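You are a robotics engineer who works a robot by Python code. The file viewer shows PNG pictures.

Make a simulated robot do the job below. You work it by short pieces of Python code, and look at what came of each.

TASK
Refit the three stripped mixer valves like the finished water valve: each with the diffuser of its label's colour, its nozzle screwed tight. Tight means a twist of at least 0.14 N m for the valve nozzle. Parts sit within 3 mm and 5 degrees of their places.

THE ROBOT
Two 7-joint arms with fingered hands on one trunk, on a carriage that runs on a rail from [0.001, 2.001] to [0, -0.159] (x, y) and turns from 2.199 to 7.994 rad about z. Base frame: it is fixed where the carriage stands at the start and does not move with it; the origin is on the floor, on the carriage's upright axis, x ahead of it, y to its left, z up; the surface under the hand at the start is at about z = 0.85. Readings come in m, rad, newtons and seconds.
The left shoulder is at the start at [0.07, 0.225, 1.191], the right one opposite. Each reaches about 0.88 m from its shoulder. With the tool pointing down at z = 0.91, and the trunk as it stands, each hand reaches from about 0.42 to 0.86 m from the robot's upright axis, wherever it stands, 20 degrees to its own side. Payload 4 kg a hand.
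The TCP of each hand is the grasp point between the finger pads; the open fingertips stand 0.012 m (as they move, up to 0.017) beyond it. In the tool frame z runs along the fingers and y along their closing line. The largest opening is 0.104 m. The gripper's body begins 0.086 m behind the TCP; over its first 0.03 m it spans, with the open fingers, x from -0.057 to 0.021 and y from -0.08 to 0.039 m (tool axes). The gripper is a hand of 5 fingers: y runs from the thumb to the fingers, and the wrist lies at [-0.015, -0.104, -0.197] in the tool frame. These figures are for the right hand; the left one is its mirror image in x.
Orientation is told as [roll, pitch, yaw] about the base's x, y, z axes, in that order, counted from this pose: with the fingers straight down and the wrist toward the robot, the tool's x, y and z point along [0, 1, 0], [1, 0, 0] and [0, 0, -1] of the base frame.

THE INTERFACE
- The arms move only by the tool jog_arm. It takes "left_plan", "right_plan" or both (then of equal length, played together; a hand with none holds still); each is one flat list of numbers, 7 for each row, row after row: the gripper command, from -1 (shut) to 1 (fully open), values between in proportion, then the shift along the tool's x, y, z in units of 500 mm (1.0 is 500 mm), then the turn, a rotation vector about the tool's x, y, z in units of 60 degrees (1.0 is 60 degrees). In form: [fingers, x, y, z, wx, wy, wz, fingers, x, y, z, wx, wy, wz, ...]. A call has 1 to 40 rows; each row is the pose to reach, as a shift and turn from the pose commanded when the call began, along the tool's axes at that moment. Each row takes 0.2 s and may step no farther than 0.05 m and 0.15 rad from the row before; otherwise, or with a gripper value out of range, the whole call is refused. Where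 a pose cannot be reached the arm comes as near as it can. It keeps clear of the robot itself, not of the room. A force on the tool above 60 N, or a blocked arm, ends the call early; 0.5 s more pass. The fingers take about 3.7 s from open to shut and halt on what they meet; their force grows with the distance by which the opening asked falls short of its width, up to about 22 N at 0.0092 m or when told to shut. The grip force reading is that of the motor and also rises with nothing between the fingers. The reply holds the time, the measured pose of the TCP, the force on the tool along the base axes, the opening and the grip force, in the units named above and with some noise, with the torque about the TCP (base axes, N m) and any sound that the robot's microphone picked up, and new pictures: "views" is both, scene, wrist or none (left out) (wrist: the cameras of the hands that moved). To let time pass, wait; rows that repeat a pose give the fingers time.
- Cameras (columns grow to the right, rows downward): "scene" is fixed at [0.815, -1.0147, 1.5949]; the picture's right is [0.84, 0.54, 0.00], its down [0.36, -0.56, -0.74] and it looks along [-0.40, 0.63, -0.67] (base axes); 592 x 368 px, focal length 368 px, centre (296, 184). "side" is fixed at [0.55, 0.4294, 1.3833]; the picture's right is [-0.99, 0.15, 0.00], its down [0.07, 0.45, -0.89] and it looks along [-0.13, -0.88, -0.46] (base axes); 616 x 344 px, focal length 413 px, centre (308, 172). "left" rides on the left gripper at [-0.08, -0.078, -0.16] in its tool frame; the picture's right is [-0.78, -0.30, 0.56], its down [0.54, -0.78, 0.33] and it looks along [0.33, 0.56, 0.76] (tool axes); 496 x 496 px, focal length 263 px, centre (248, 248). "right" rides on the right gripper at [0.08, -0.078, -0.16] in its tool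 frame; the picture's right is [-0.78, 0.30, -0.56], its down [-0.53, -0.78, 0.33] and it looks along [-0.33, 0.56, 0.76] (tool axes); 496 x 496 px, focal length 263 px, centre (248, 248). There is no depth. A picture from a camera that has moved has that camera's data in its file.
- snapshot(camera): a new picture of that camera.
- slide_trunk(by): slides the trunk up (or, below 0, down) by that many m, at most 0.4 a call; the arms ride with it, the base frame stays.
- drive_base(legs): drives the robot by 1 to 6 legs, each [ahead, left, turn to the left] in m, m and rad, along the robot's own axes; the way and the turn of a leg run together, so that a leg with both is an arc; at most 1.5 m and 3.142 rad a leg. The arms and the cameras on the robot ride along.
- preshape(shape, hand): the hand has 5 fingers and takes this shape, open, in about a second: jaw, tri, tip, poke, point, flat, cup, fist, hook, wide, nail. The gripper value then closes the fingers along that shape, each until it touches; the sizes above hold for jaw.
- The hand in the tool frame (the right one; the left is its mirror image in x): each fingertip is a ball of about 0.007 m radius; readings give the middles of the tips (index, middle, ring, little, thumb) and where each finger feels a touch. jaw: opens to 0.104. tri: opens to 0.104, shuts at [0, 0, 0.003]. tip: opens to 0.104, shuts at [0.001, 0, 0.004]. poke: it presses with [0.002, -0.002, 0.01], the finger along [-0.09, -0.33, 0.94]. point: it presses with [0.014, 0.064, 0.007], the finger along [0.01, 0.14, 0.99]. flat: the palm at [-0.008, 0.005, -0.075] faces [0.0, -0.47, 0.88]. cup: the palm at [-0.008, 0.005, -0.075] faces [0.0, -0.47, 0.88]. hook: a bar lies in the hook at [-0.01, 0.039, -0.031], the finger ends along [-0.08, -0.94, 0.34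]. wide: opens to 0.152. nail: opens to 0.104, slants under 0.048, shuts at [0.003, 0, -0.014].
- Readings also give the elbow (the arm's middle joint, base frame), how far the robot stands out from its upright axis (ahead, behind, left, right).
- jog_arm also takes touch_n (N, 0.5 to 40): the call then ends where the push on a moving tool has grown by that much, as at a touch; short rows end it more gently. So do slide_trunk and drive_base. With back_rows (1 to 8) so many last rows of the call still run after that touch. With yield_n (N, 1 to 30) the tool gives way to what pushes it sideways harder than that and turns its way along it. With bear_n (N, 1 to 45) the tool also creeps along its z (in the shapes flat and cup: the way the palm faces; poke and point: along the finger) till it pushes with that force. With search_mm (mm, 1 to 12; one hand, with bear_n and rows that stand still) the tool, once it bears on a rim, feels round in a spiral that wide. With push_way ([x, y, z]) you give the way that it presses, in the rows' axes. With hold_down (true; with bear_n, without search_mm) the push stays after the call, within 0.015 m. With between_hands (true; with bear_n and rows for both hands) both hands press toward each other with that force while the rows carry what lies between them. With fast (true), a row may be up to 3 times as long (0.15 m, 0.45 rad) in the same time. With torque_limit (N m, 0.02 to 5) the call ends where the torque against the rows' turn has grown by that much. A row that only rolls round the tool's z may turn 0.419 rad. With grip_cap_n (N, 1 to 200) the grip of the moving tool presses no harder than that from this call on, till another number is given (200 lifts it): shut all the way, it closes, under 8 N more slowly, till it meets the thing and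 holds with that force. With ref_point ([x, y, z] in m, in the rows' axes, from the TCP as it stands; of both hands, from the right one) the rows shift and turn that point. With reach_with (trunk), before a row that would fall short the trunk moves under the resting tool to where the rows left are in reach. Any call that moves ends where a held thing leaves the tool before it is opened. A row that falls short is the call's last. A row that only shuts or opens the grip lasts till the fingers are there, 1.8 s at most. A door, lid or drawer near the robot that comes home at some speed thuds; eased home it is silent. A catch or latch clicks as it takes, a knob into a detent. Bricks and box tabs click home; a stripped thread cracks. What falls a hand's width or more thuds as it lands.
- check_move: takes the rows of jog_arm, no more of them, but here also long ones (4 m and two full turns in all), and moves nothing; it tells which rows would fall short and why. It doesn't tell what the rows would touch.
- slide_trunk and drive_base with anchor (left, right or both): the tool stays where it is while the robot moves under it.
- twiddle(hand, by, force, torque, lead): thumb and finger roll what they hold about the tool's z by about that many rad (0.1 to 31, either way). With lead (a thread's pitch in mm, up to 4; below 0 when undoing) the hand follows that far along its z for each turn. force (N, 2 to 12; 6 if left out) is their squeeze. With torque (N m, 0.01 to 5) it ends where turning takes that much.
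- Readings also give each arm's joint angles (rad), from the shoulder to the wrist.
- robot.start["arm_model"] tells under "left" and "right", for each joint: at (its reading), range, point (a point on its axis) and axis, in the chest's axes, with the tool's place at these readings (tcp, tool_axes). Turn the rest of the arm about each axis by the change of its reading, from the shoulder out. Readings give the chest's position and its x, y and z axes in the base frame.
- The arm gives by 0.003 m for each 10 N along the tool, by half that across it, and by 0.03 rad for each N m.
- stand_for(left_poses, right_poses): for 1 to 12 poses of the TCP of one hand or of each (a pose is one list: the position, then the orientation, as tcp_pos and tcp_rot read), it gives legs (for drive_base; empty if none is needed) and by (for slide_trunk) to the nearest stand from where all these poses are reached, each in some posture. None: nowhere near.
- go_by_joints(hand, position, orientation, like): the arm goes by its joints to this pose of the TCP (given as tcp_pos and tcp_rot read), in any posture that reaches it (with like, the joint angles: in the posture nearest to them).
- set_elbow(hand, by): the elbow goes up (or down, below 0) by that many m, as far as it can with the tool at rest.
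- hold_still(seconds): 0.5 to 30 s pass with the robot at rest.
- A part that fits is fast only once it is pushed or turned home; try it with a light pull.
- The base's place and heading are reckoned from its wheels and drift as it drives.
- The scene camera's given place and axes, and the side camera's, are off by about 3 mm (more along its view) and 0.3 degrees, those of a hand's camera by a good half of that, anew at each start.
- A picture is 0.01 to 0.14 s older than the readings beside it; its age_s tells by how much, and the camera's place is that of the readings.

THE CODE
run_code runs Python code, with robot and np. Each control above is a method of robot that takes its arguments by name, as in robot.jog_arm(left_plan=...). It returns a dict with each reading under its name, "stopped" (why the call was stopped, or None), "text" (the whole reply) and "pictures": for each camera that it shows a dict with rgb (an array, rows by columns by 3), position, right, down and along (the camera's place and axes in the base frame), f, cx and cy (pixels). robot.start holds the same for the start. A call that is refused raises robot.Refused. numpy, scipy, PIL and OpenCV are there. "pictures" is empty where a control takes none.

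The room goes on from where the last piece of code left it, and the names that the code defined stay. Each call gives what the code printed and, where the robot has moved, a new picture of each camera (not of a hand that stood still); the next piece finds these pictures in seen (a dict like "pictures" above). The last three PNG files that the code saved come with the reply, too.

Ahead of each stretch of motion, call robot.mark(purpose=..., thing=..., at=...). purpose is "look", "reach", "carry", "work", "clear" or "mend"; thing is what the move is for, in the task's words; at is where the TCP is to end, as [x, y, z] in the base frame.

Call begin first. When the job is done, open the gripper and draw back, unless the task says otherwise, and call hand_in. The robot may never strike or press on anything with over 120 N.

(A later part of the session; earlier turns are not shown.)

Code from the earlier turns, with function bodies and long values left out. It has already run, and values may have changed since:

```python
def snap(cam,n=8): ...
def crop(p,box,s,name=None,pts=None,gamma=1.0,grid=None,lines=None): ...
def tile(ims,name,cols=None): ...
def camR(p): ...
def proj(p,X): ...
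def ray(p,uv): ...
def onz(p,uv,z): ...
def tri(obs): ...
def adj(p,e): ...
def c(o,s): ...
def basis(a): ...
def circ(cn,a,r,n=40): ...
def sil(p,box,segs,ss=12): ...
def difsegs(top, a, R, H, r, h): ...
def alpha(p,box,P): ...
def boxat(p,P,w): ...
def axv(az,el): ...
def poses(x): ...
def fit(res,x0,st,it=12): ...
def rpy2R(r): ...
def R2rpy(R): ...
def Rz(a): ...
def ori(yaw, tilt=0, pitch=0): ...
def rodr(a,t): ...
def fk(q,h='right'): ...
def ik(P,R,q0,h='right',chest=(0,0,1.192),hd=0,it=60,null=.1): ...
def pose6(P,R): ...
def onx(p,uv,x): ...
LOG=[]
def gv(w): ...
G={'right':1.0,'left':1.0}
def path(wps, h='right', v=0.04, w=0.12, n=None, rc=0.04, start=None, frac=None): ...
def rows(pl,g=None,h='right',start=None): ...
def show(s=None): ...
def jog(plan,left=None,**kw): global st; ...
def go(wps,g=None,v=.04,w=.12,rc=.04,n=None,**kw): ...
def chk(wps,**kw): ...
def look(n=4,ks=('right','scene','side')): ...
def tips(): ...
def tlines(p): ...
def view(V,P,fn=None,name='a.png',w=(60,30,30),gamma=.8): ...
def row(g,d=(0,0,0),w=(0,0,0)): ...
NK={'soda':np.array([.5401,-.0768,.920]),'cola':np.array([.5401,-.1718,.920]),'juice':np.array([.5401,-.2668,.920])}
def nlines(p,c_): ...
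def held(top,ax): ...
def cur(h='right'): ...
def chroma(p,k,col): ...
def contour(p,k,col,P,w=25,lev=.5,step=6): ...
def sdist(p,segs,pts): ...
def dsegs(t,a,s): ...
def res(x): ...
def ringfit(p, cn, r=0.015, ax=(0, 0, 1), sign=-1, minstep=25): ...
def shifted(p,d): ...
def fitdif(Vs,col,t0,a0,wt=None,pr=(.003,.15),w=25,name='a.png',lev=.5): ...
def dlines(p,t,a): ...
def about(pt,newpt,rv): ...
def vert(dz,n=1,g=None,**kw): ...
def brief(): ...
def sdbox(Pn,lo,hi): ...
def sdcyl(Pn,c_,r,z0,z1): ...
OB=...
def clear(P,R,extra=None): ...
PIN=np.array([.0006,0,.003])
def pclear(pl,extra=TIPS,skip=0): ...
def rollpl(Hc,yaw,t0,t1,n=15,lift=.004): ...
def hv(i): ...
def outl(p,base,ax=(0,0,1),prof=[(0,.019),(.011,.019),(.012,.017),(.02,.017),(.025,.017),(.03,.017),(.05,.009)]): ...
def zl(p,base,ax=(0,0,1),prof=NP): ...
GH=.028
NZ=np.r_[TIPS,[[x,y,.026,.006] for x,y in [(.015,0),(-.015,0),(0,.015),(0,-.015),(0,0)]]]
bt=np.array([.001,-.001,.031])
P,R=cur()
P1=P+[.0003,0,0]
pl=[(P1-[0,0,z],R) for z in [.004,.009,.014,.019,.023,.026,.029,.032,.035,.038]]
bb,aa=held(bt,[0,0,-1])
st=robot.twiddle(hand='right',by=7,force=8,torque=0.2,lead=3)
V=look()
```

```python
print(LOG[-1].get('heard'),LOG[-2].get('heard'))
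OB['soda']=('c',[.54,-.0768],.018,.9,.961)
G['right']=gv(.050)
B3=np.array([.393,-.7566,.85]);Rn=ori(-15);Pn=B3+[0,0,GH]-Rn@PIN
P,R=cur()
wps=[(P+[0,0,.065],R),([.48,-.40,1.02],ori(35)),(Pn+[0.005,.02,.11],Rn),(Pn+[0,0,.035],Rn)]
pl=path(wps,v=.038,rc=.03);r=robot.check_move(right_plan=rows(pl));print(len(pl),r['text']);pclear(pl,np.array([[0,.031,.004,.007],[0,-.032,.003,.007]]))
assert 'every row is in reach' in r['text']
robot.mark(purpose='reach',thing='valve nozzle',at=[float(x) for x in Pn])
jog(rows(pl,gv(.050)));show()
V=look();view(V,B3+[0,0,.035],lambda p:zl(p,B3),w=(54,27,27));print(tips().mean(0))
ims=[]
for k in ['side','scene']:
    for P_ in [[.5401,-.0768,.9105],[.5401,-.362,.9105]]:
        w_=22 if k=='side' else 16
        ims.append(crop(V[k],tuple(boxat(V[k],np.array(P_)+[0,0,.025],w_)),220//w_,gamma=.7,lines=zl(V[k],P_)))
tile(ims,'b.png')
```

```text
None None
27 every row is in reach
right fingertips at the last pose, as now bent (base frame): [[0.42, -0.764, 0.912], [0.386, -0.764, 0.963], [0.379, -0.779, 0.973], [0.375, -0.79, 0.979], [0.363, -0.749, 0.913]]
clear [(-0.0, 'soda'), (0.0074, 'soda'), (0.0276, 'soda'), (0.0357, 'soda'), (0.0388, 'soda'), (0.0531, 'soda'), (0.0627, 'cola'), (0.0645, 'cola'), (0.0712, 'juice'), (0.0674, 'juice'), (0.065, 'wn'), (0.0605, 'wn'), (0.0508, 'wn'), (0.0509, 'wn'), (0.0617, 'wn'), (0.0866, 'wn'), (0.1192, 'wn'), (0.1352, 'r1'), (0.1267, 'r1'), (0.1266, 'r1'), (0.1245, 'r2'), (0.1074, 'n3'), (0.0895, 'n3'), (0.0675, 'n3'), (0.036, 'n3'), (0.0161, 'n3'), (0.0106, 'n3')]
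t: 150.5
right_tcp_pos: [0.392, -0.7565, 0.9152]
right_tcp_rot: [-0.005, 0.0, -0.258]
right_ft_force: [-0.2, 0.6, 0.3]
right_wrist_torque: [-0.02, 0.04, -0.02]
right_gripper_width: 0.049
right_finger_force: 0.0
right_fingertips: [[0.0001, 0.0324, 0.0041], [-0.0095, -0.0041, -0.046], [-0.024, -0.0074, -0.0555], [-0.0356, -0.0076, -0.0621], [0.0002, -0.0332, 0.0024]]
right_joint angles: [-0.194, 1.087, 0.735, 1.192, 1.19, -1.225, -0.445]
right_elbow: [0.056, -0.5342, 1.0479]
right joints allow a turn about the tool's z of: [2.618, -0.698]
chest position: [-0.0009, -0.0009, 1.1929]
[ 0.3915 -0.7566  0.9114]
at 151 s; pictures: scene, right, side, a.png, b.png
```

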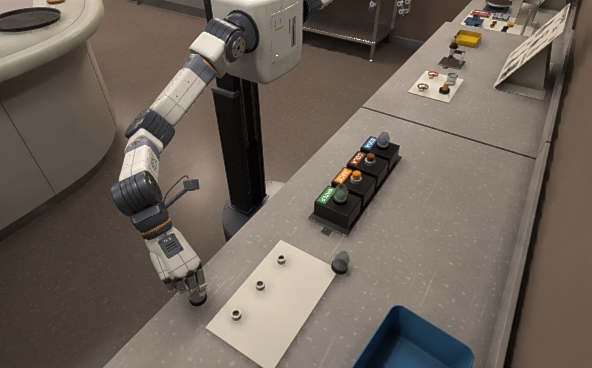

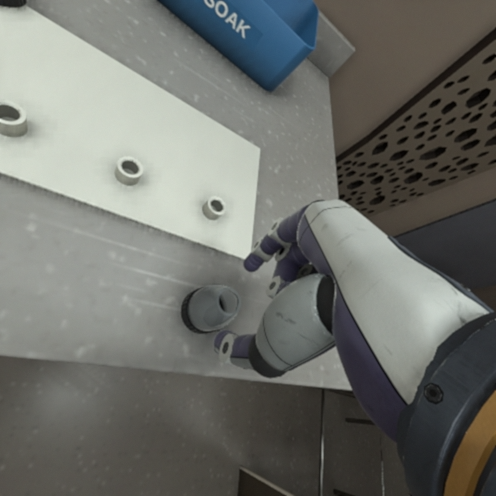

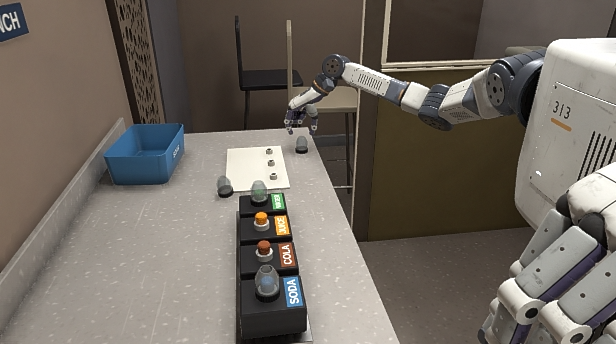

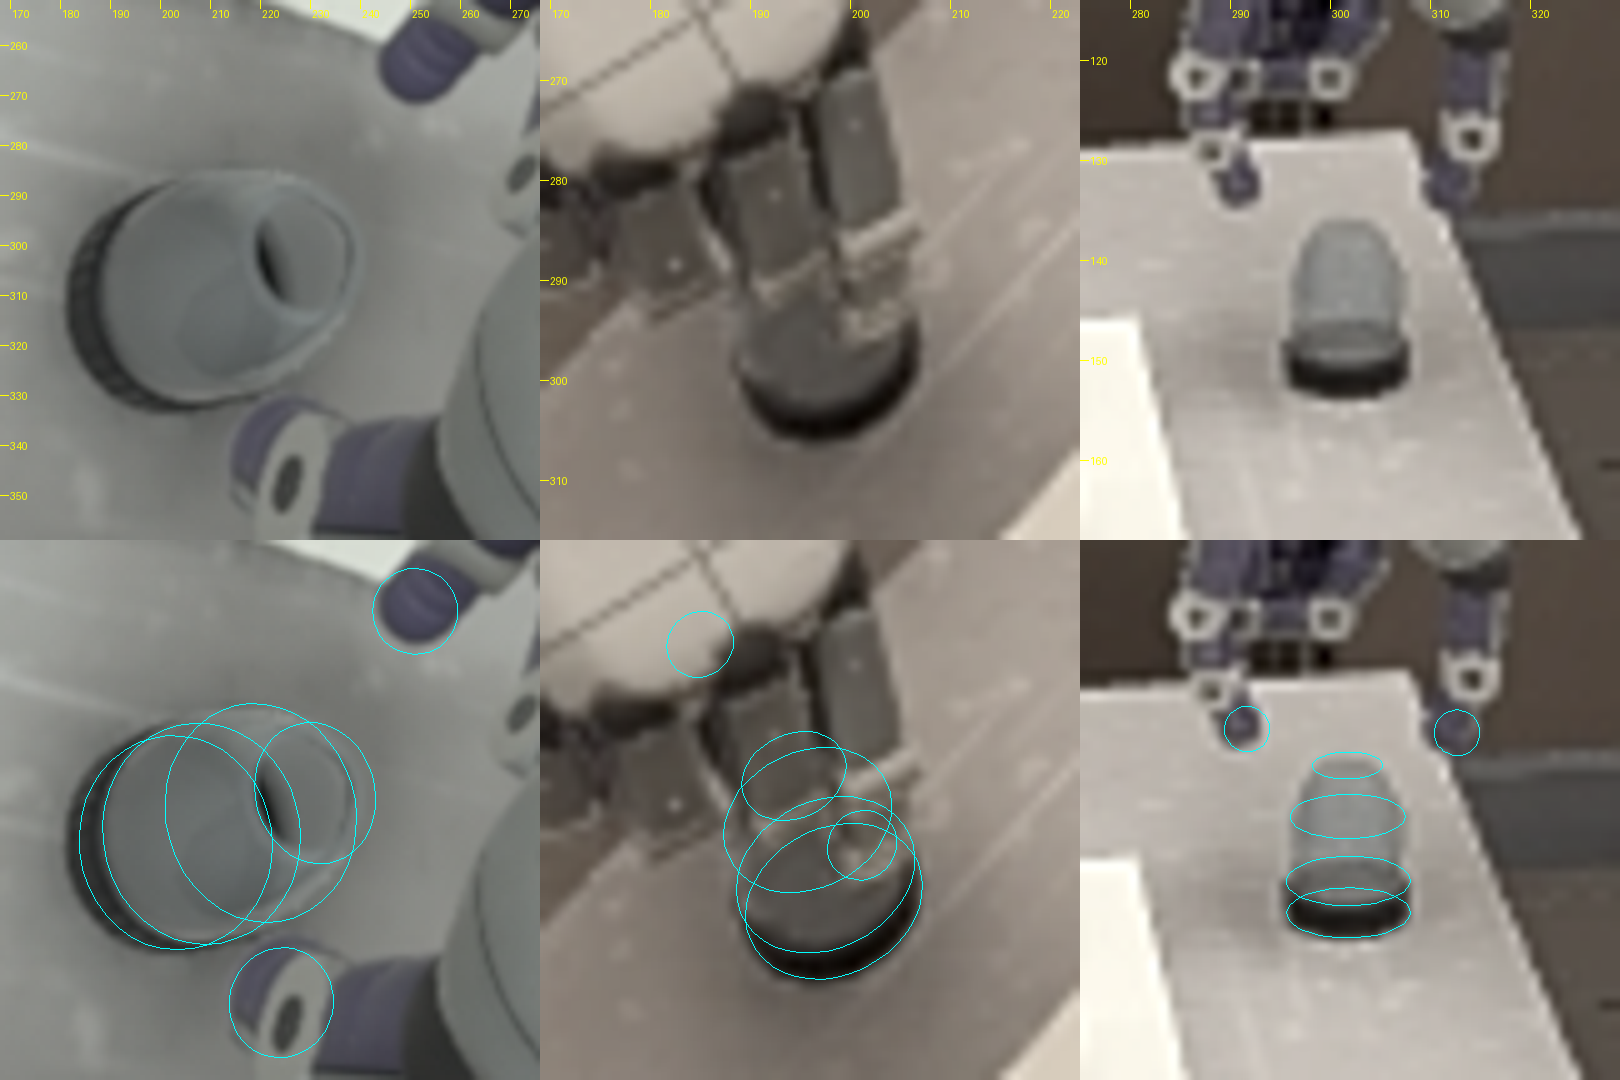

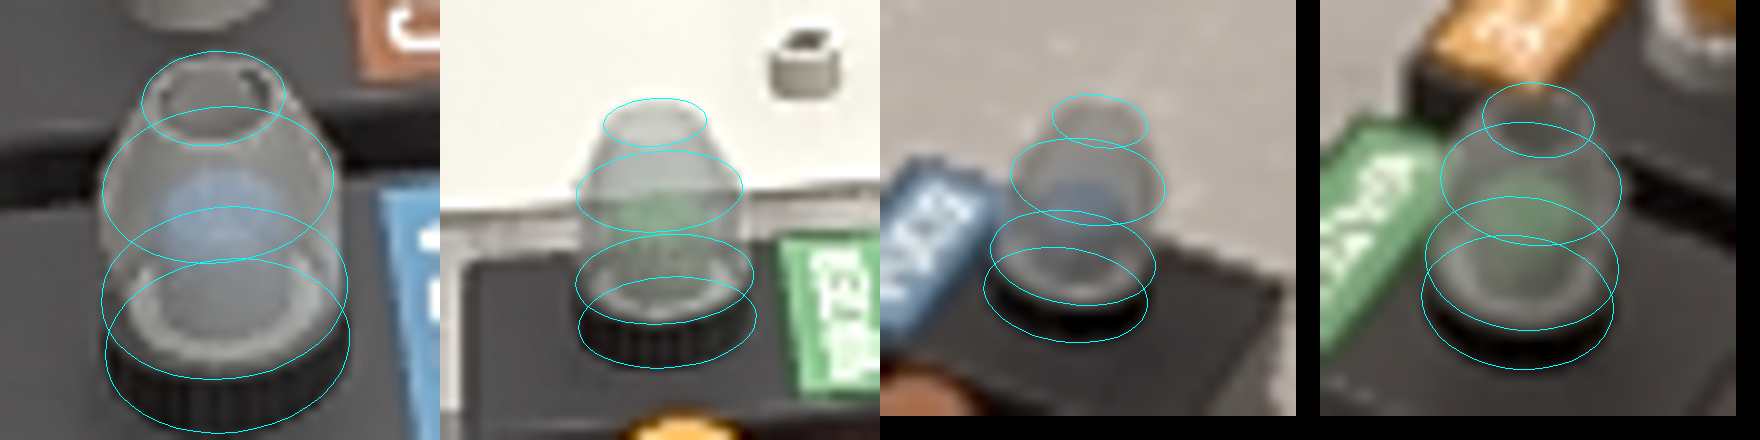

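```python
P,R=cur();Pn=np.r_[(P+R@[.001,-.0003,0])[:2],.85+.031]
go([(Pn,Rn)],g=gv(.047),v=.015);brief()
V=look();view(V,B3+[0,0,.025],lambda p:zl(p,B3),w=(54,27,27));print(tips(),tips().mean(0))
```

```text
t 151.8 P [ 0.3923 -0.7554  0.8833] rot [0.004, 0.008, -0.269] F [-0.3, -1.1, -0.6] None T [0.01, -0.01, -0.04] w 0.0469 0.1 None heard None | None
[[ 0.4203 -0.7635  0.8794]
 [ 0.3623 -0.7473  0.8802]] [ 0.3913 -0.7554  0.8798]
at 152 s; pictures: scene, right, side, a.png
```

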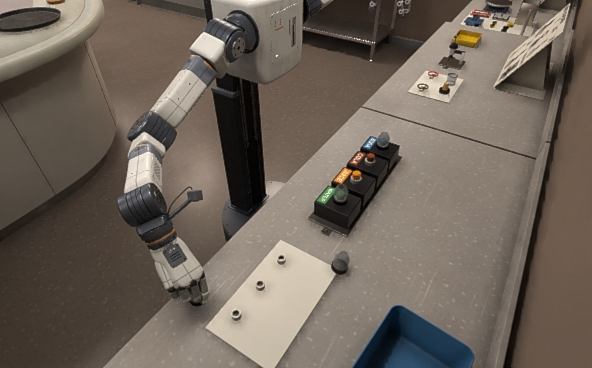

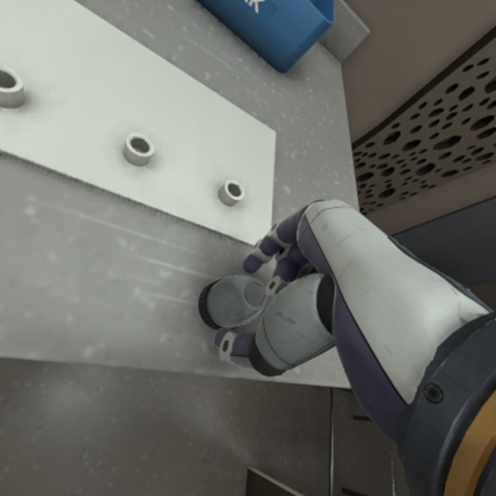

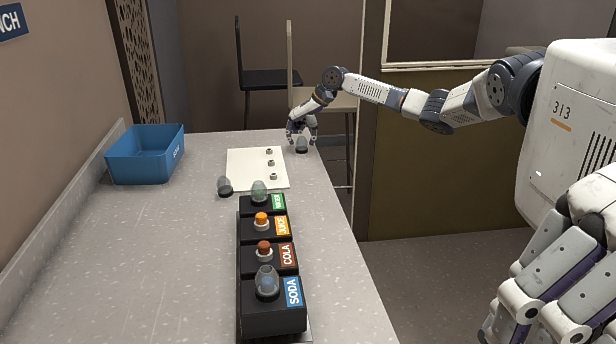

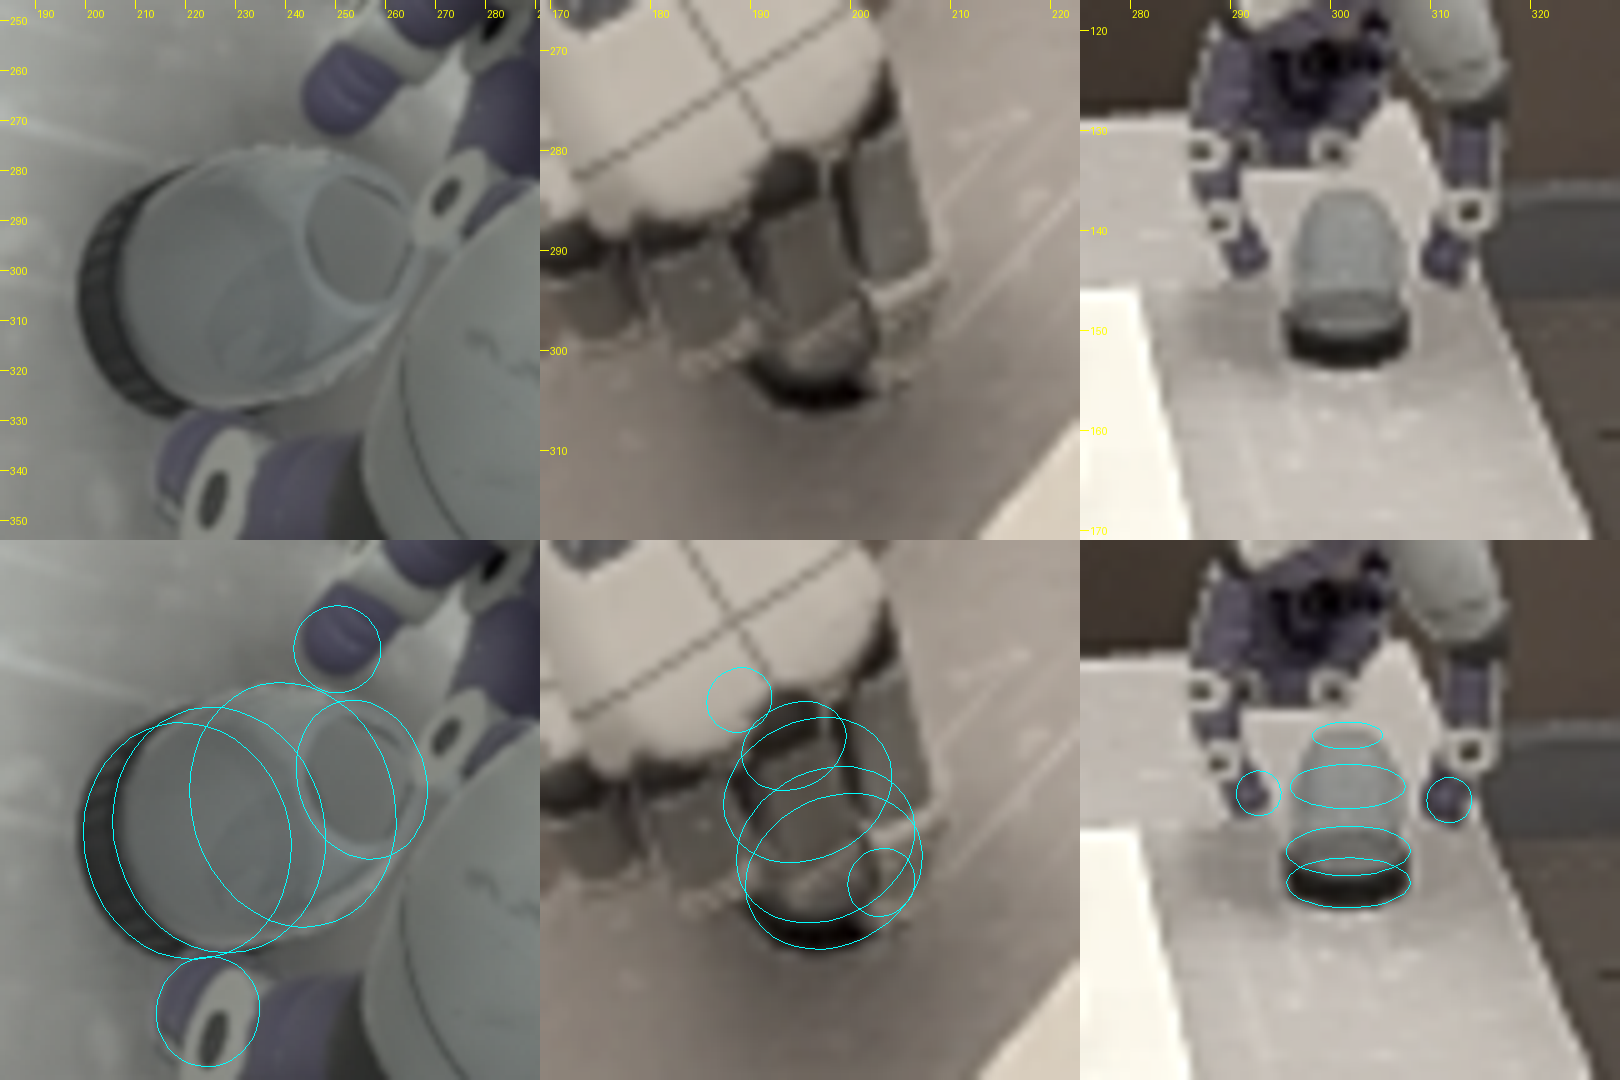

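```python
d=[0,-.0007,.0015]
jog(row(G['right'],d)+row(-1,d)+row(-1,d),grip_cap_n=9);brief()
V=look();view(V,B3+[0,0,.025],lambda p:zl(p,B3),w=(54,27,27));print(tips(),tips().mean(0))
P,R=cur();print(R.T@(B3-P));bt=np.array([.0005,-.0005,.0315]);an=R.T@[0,0,1]
OB.pop('n3')
Rs=ori(35);Ps=NK['cola']+[0,0,.024]-Rs@bt
wps=[(P+[0,0,.07],R),([.47,-.47,1.02],None),([.525,-.26,1.02],None),(Ps+[0,-.005,.03],Rs),(Ps,Rs)]
pl=chk(wps,v=.038,rc=.035);pclear(pl,NZ)
```

```text
t 153.7 P [ 0.3921 -0.7542  0.8821] rot [0.004, 0.008, -0.267] F [-0.3, 0.7, 0.1] [0.03, 0.26, -0.01] T [-0.01, 0.01, 0.01] w 0.0324 9.4 [[0.0001, 0.0187, 0.0037], None, None, None, [-0.0005, -0.017, 0.0029]] heard None | None
[[ 0.4144 -0.7605  0.8783]
 [ 0.3705 -0.7478  0.8796]] [ 0.3924 -0.7542  0.879 ]
[-0.0022  0.0018  0.0321]
22 rows every row is in reach
right fingertips at the last pose, as now bent (base frame): [[0.558, -0.159, 0.971], [0.541, -0.182, 1.029], [0.547, -0.197, 1.037], [0.553, -0.206, 1.042], [0.52, -0.186, 0.972]]
clear [(0.0072, 'table'), (0.029, 'table'), (0.0583, 'table'), (0.0762, 'table'), (0.0848, 'table'), (0.0891, 'r2'), (0.0968, 'r2'), (0.0965, 'r1'), (0.1021, 'r1'), (0.1144, 'r1'), (0.1024, 'valves'), (0.0849, 'wn'), (0.0543, 'wn'), (0.0332, 'wn'), (0.0302, 'wn'), (0.0353, 'wn'), (0.0496, 'juice'), (0.0466, 'juice'), (0.0426, 'cola'), (0.0281, 'cola'), (0.0126, 'cola'), (0.0055, 'cola')]
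at 154 s; pictures: scene, right, side, a.png
```

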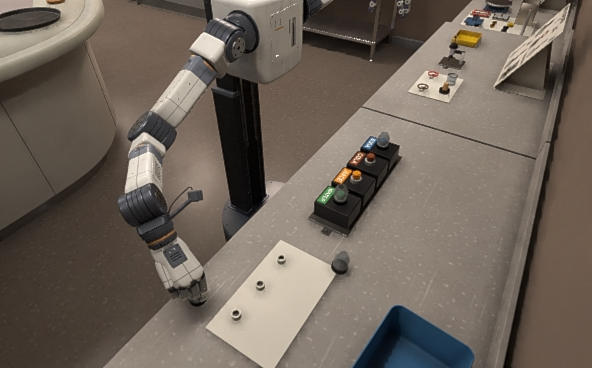

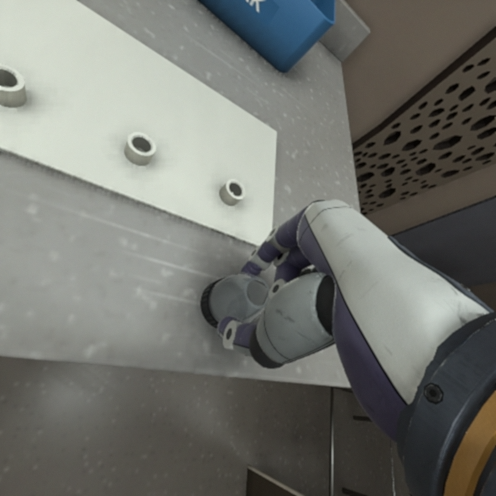

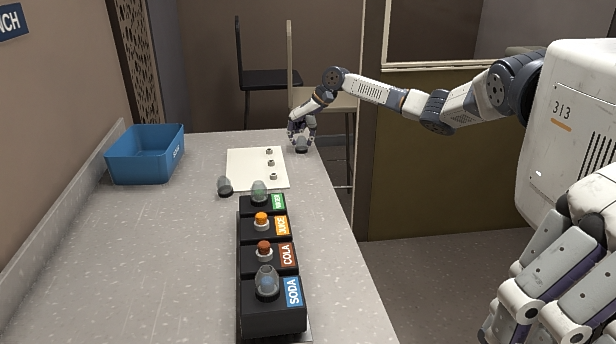

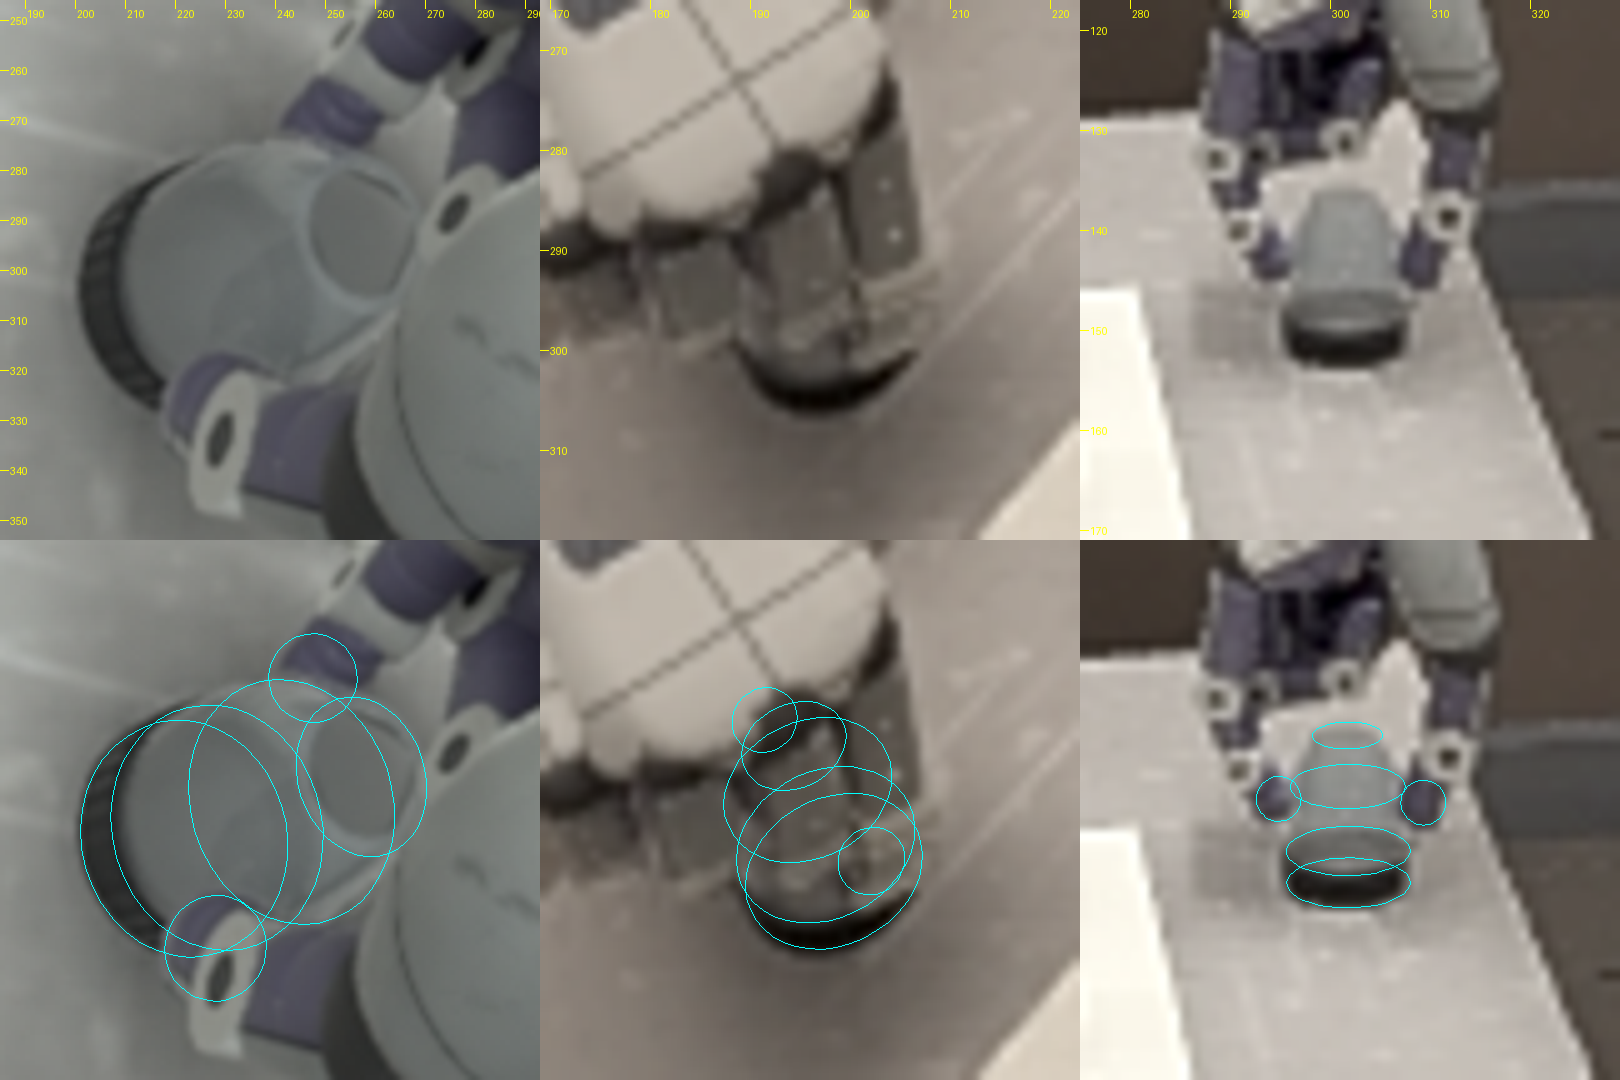

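```python
bt=np.array([0,.0007,.0315]);Ps=NK['cola']+[0,0,.024]-Rs@bt
wps=[(P+[0,0,.07],R),([.47,-.47,1.02],None),([.525,-.26,1.02],None),(Ps+[0,-.005,.03],Rs),(Ps,Rs)]
robot.mark(purpose='carry',thing='valve nozzle for the cola valve',at=[float(x) for x in Ps-[0,0,.031]])
go(wps,v=.038,rc=.035);show()
V=look();bb,aa=held(bt,[0,0,-1]);print(bb,aa)
view(V,NK['cola']+[0,0,.03],lambda p:zl(p,bb,aa)+nlines(p,NK['cola'])[:1],w=(54,22,30))
```

```text
t: 158.8
right_tcp_pos: [0.537, -0.17, 0.9751]
right_tcp_rot: [-0.003, -0.007, 0.609]
right_ft_force: [0.2, 0.4, 1.1]
right_wrist_torque: [0.0, 0.01, 0.03]
right_gripper_width: 0.0323
right_finger_force: 9.0
right_fingertips: [[-0.0002, 0.0232, 0.0036], [-0.009, -0.0026, -0.0589], [-0.0247, -0.0052, -0.0655], [-0.0369, -0.0056, -0.071], [-0.0003, -0.0233, 0.0034]]
right_touch: [[0.0003, 0.0194, 0.004], -, -, -, [0.0001, -0.0166, 0.0026]]
right_joint angles: [0.782, 0.752, -0.616, 2.0, 1.002, -1.443, 0.227]
right_elbow: [0.2623, -0.4492, 1.0224]
right joints allow a turn about the tool's z of: [2.793, -3.316]
chest position: [-0.0009, -0.001, 1.1928]
[ 0.5377 -0.1709  0.9429] [-0.0075 -0.0015  1.    ]
at 159 s; pictures: scene, right, side, a.png
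```

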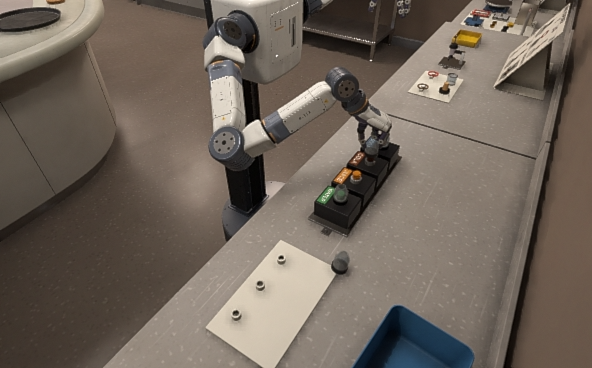

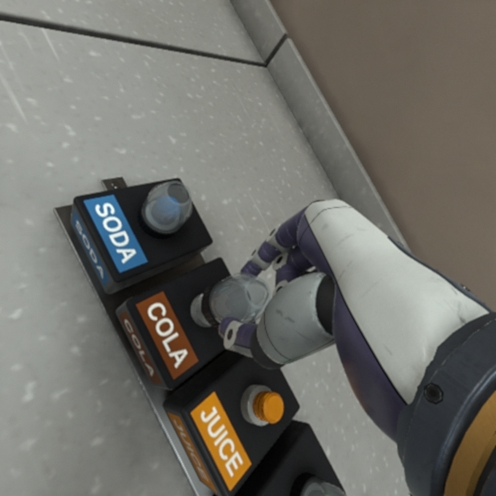

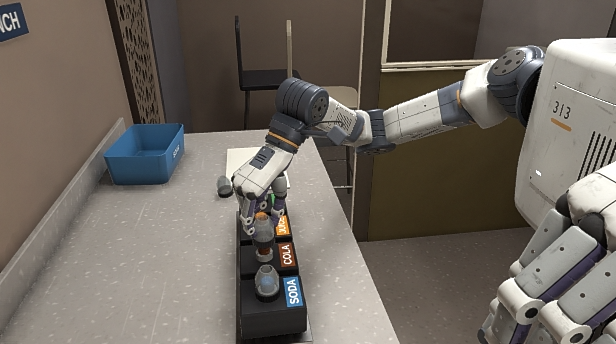

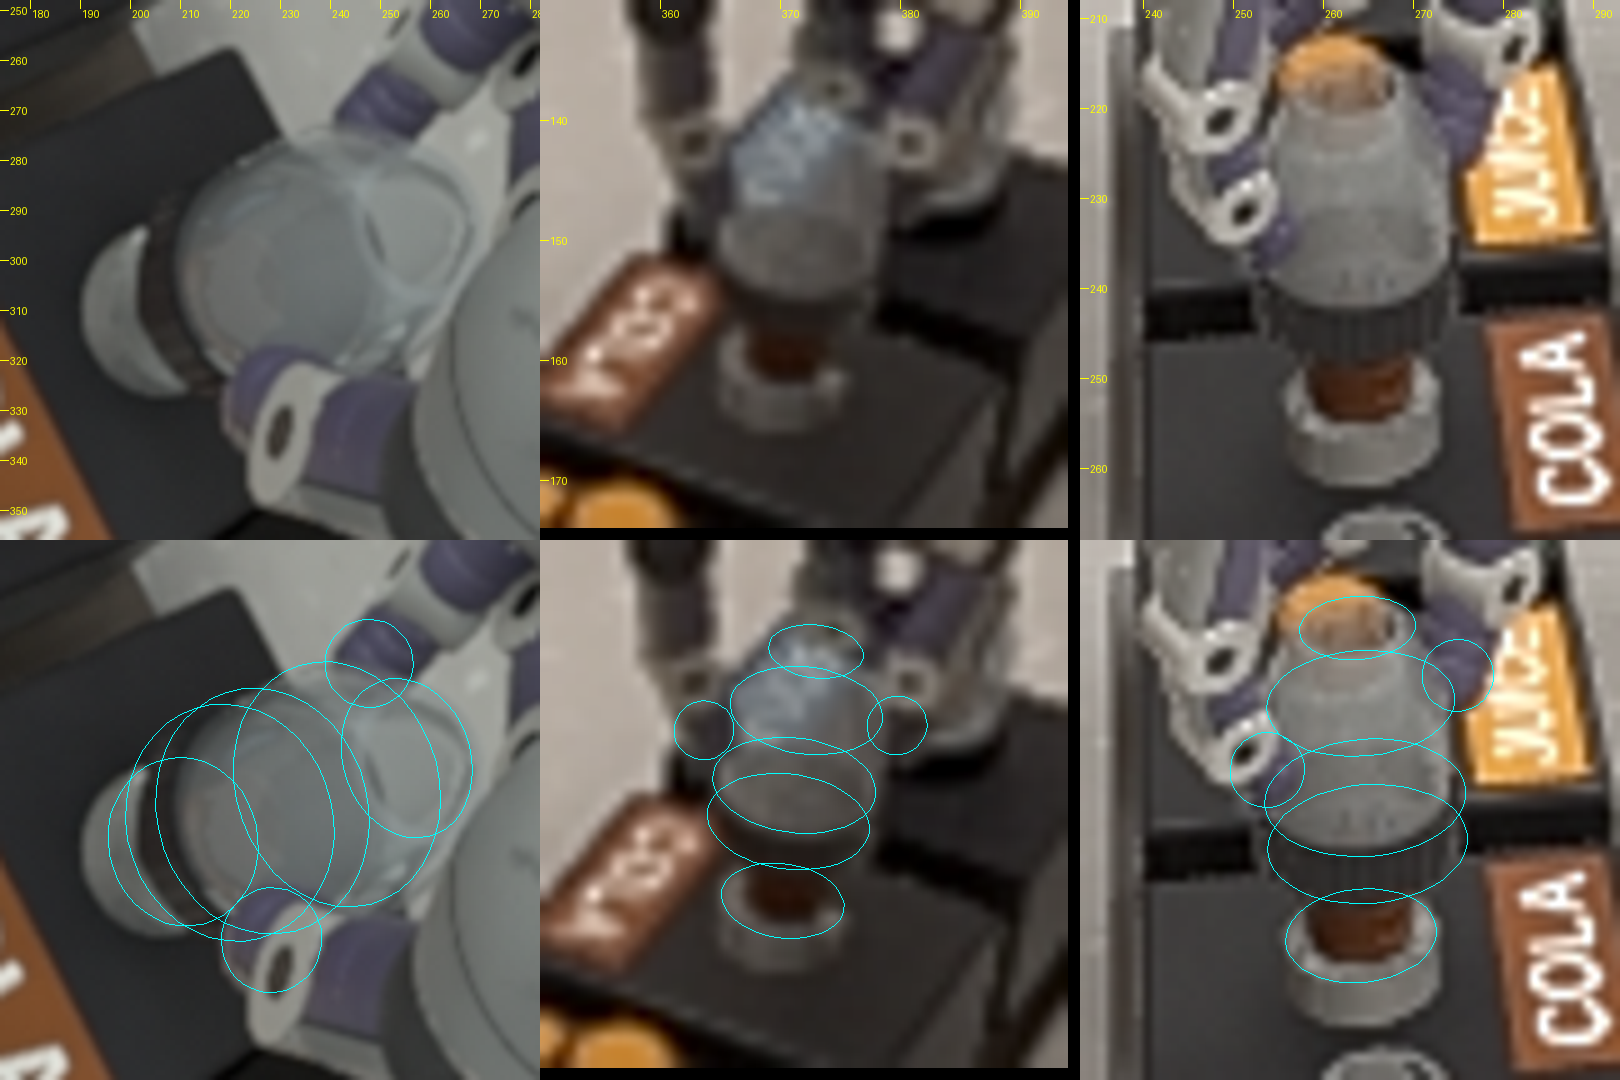

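```python
P,R=cur();P1=P+[.0003,0,0]
pl=[(P1-[0,0,z],R) for z in [.004,.009,.014,.019,.023,.026,.029,.032,.035,.038]]
jog(rows(pl),touch_n=3);show()
V=look();bb=NK['cola']+[0,0,-.0063]
view(V,NK['cola']+[0,0,.015],lambda p:zl(p,bb),w=(54,22,30))
```

```text
t: 160.9
right_tcp_pos: [0.538, -0.1718, 0.9465]
right_tcp_rot: [-0.003, -0.007, 0.609]
right_ft_force: [2.2, 2.0, -1.0]
right_wrist_torque: [0.0, 0.01, 0.03]
right_gripper_width: 0.0324
right_finger_force: 9.0
right_fingertips: [[-0.0001, 0.024, 0.0046], [-0.009, -0.0026, -0.0589], [-0.0253, -0.0046, -0.0649], [-0.0369, -0.0056, -0.071], [-0.0003, -0.0211, 0.0025]]
right_touch: [[-0.0001, 0.0194, 0.004], -, -, -, [-0.0003, -0.0159, 0.0026]]
right_joint angles: [0.724, 0.757, -0.63, 1.99, 0.965, -1.382, 0.209]
right_elbow: [0.2522, -0.4482, 1.013]
right joints allow a turn about the tool's z of: [2.443, -3.316]
chest position: [-0.0006, -0.0008, 1.1927]
stopped in row 8 (right hand): the force on the tool changed by as much as was asked; the commanded pose now lies on the row's line, as far along as the tool got
at 161 s; pictures: scene, right, side, a.png
```

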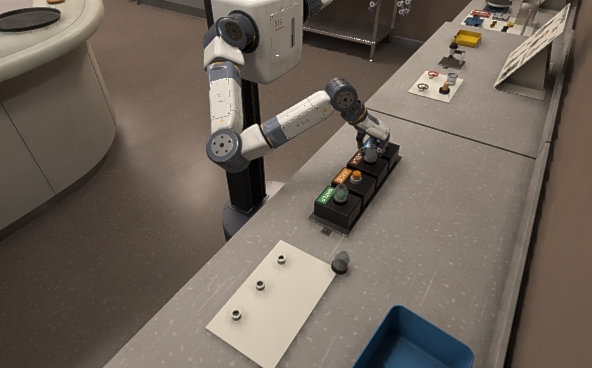

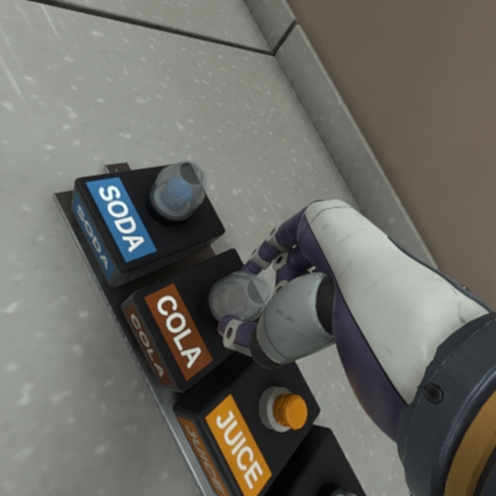

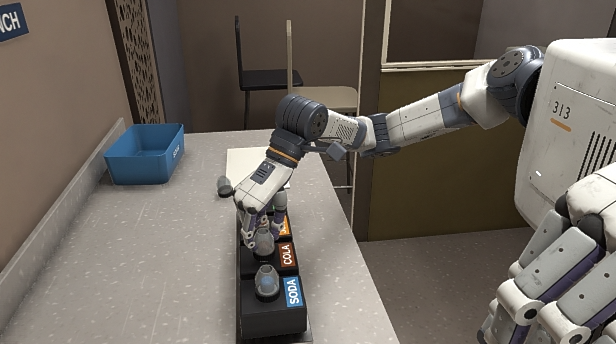

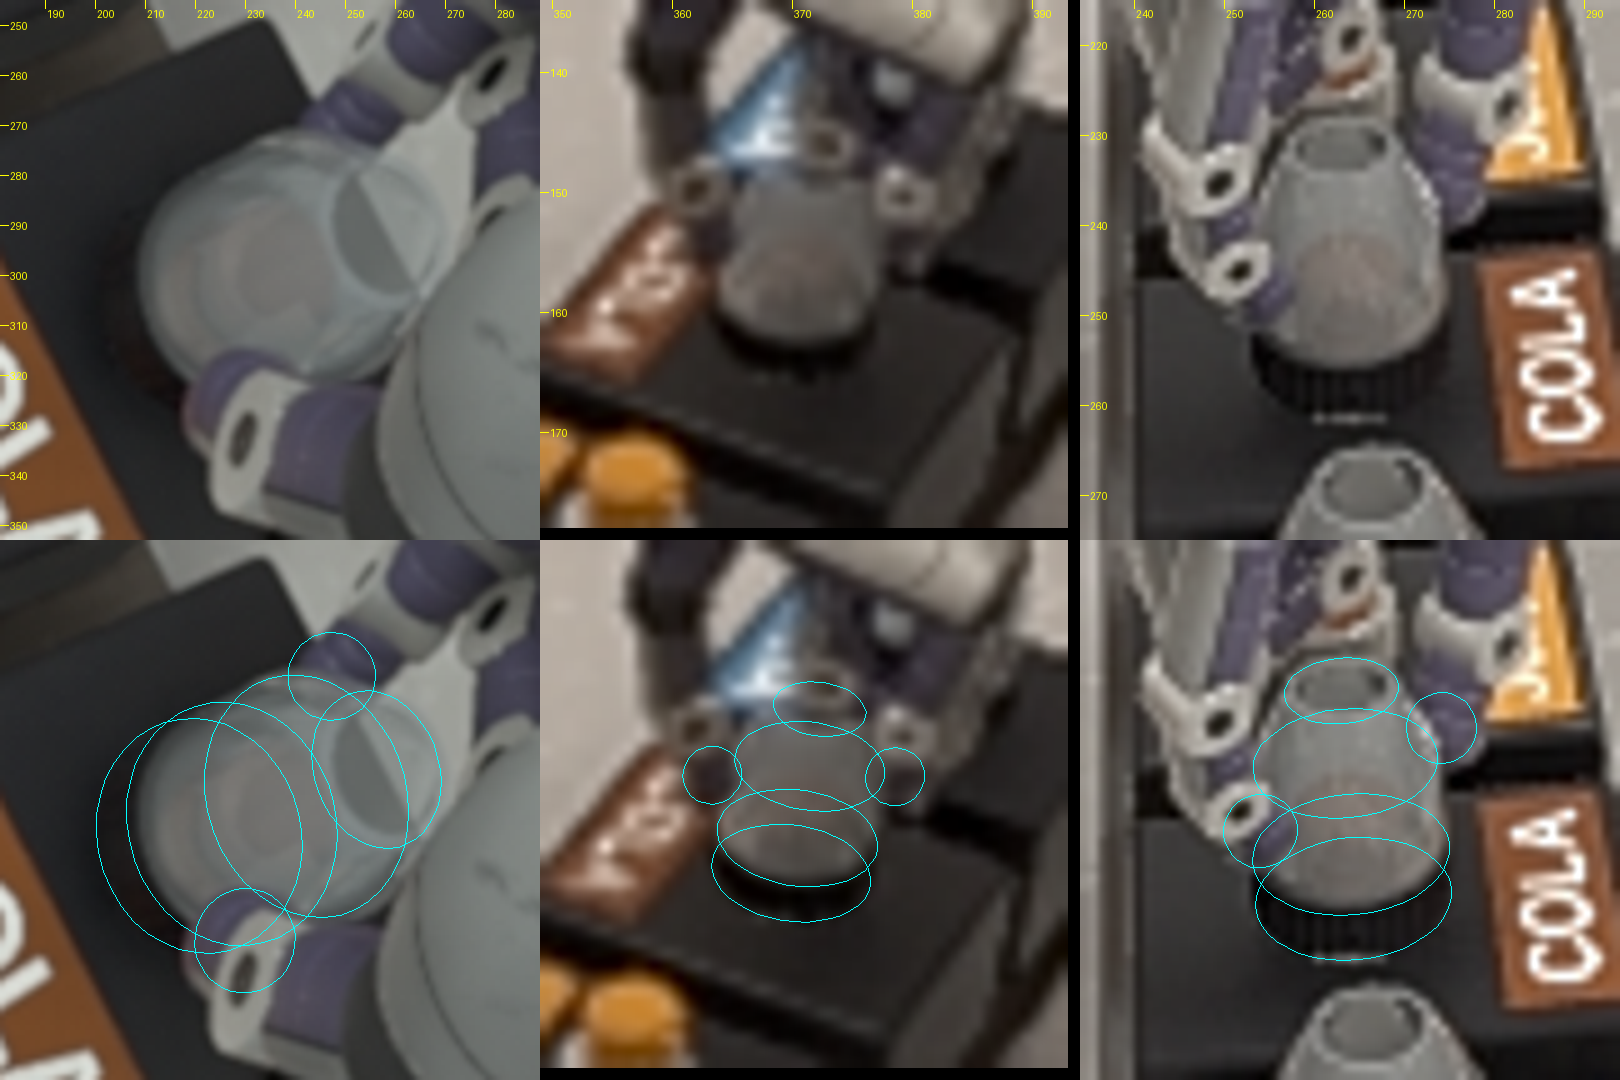

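```python
jog(row(-1,[0,.0011,.001])+row(-1,[0,.0011,.0025])+row(-1,[0,.0011,.004])+row(-1,[0,.0011,.0055]),touch_n=4);show()
V=look();view(V,NK['cola']+[0,0,.015],lambda p:zl(p,bb),w=(54,22,30))
```

```text
t: 162.2
right_tcp_pos: [0.5404, -0.1711, 0.9468]
right_tcp_rot: [0.0, -0.006, 0.609]
right_ft_force: [1.3, 0.2, -0.2]
right_wrist_torque: [0.0, -0.01, 0.0]
right_gripper_width: 0.0325
right_finger_force: 8.8
right_fingertips: [[-0.0003, 0.023, 0.0044], [-0.009, -0.0026, -0.0589], [-0.0253, -0.0046, -0.0649], [-0.0369, -0.0056, -0.071], [-0.0003, -0.0211, 0.0025]]
right_touch: [[0.0, 0.0188, 0.0042], -, -, -, [0.0004, -0.0178, 0.0033]]
right_joint angles: [0.726, 0.754, -0.632, 1.984, 0.963, -1.381, 0.208]
right_elbow: [0.252, -0.4533, 1.0121]
right joints allow a turn about the tool's z of: [2.618, -3.316]
chest position: [-0.0011, -0.0009, 1.1928]
stopped in row 4 (right hand): the force on the tool changed by as much as was asked; the commanded pose now lies on the row's line, as far along as the tool got
at 162 s; pictures: scene, side, a.png
```

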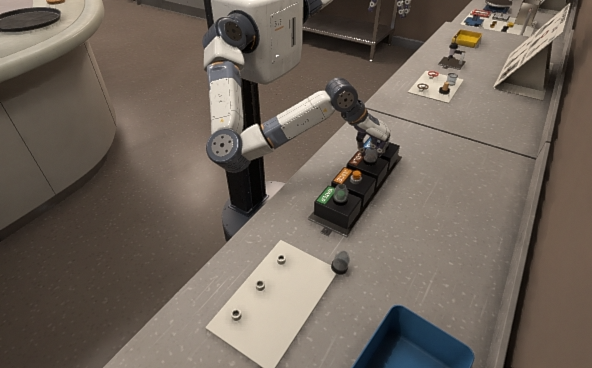

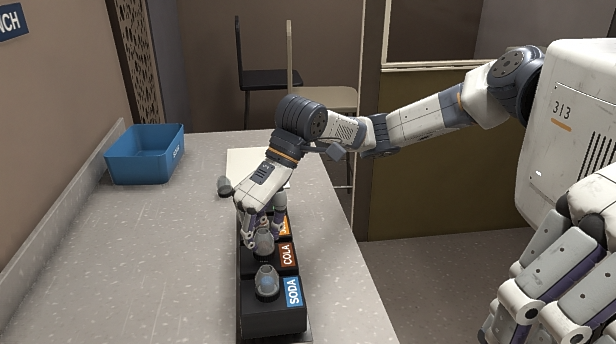

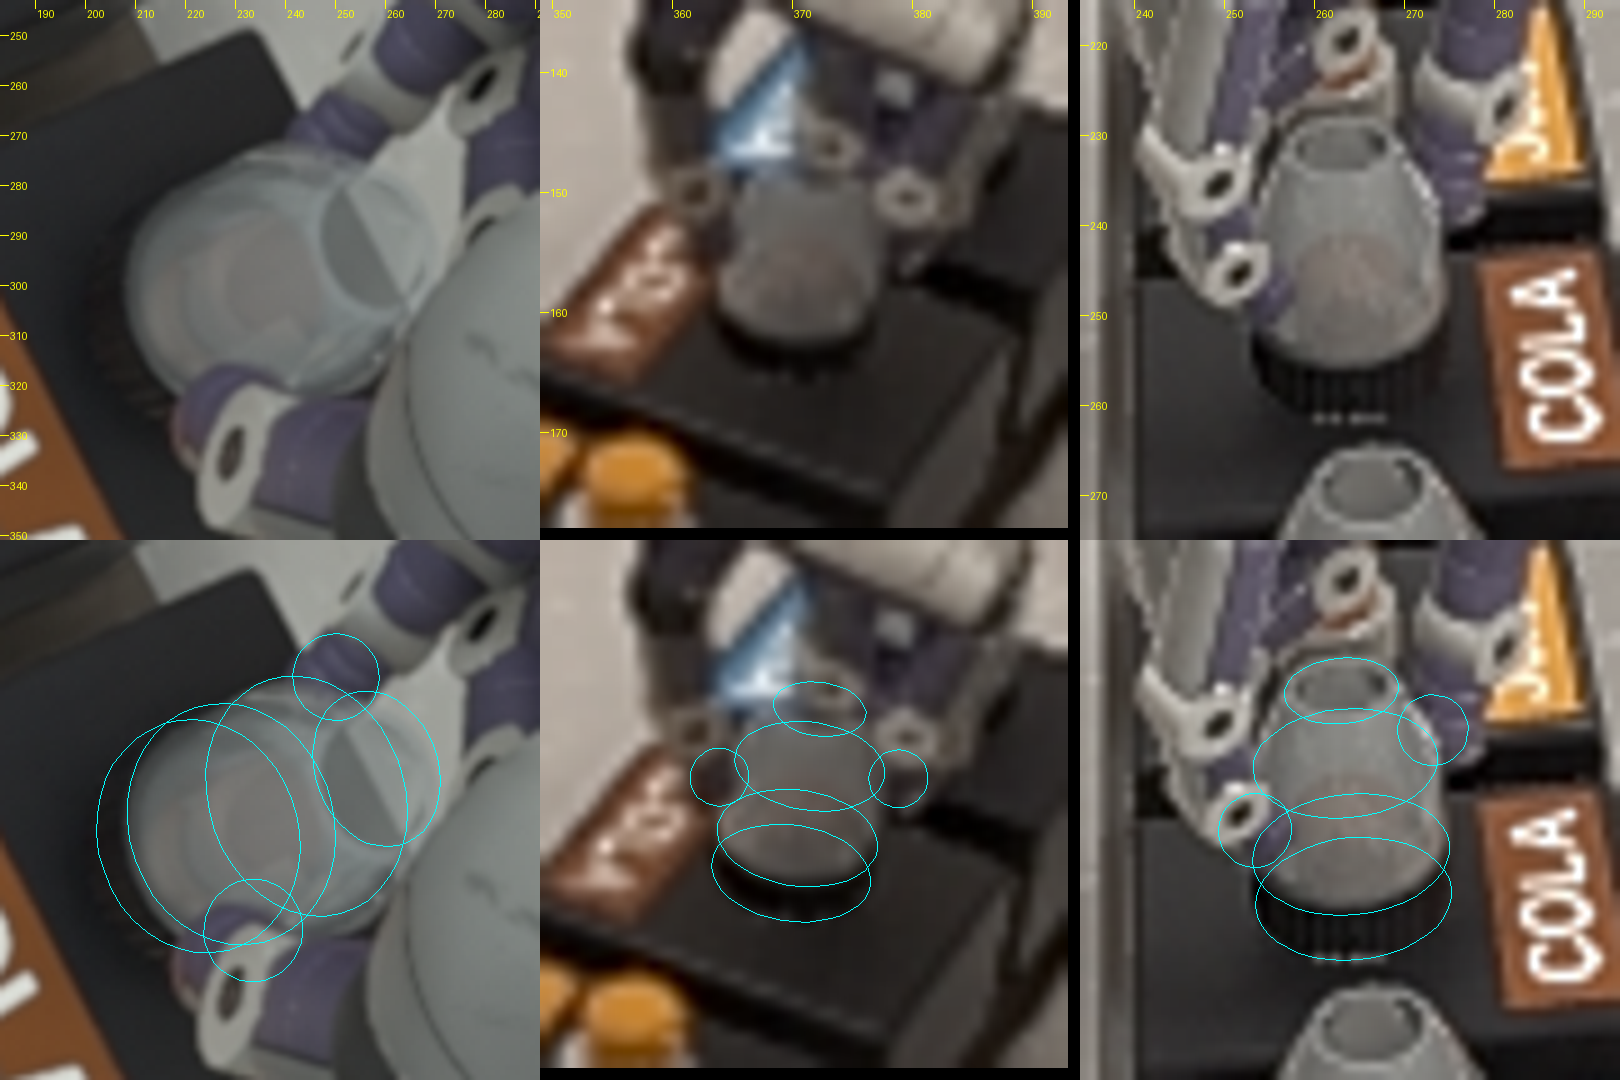

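```python
robot.mark(purpose='work',thing='valve nozzle on the cola valve',at=[float(x) for x in cur()[0]-[0,0,.004]])
st=robot.twiddle(hand='right',by=12,force=8,torque=0.2,lead=3);LOG.append(st);show()
V=look();view(V,NK['cola']+[0,0,.015],lambda p:zl(p,NK['cola']-[0,0,.0095]),w=(54,22,30))
```

```text
t: 199.2
right_tcp_pos: [0.5407, -0.1709, 0.9405]
right_tcp_rot: [0.007, -0.013, -0.1]
right_ft_force: [0.4, 0.4, -0.6]
right_mean force: [0.17, 0.0, 0.07]
right_wrist_torque: [-0.02, -0.02, -0.01]
right_gripper_width: 0.041
right_finger_force: 0.1
right_fingertips: [[-0.0002, 0.0276, 0.004], [-0.0087, -0.0035, -0.0482], [-0.0254, -0.0061, -0.0572], [-0.0371, -0.0068, -0.0647], [-0.0006, -0.0279, 0.0031]]
right_joint angles: [0.709, 0.604, -0.689, 2.079, 0.456, -1.731, 0.909]
right_elbow: [0.2692, -0.4089, 0.9838]
chest position: [-0.0009, -0.001, 1.1928]
fingers rolled: 8.36
strokes: 13
stopped: the twist at the wrist rose to the torque asked for
at 199 s; pictures: scene, right, side, a.png
```

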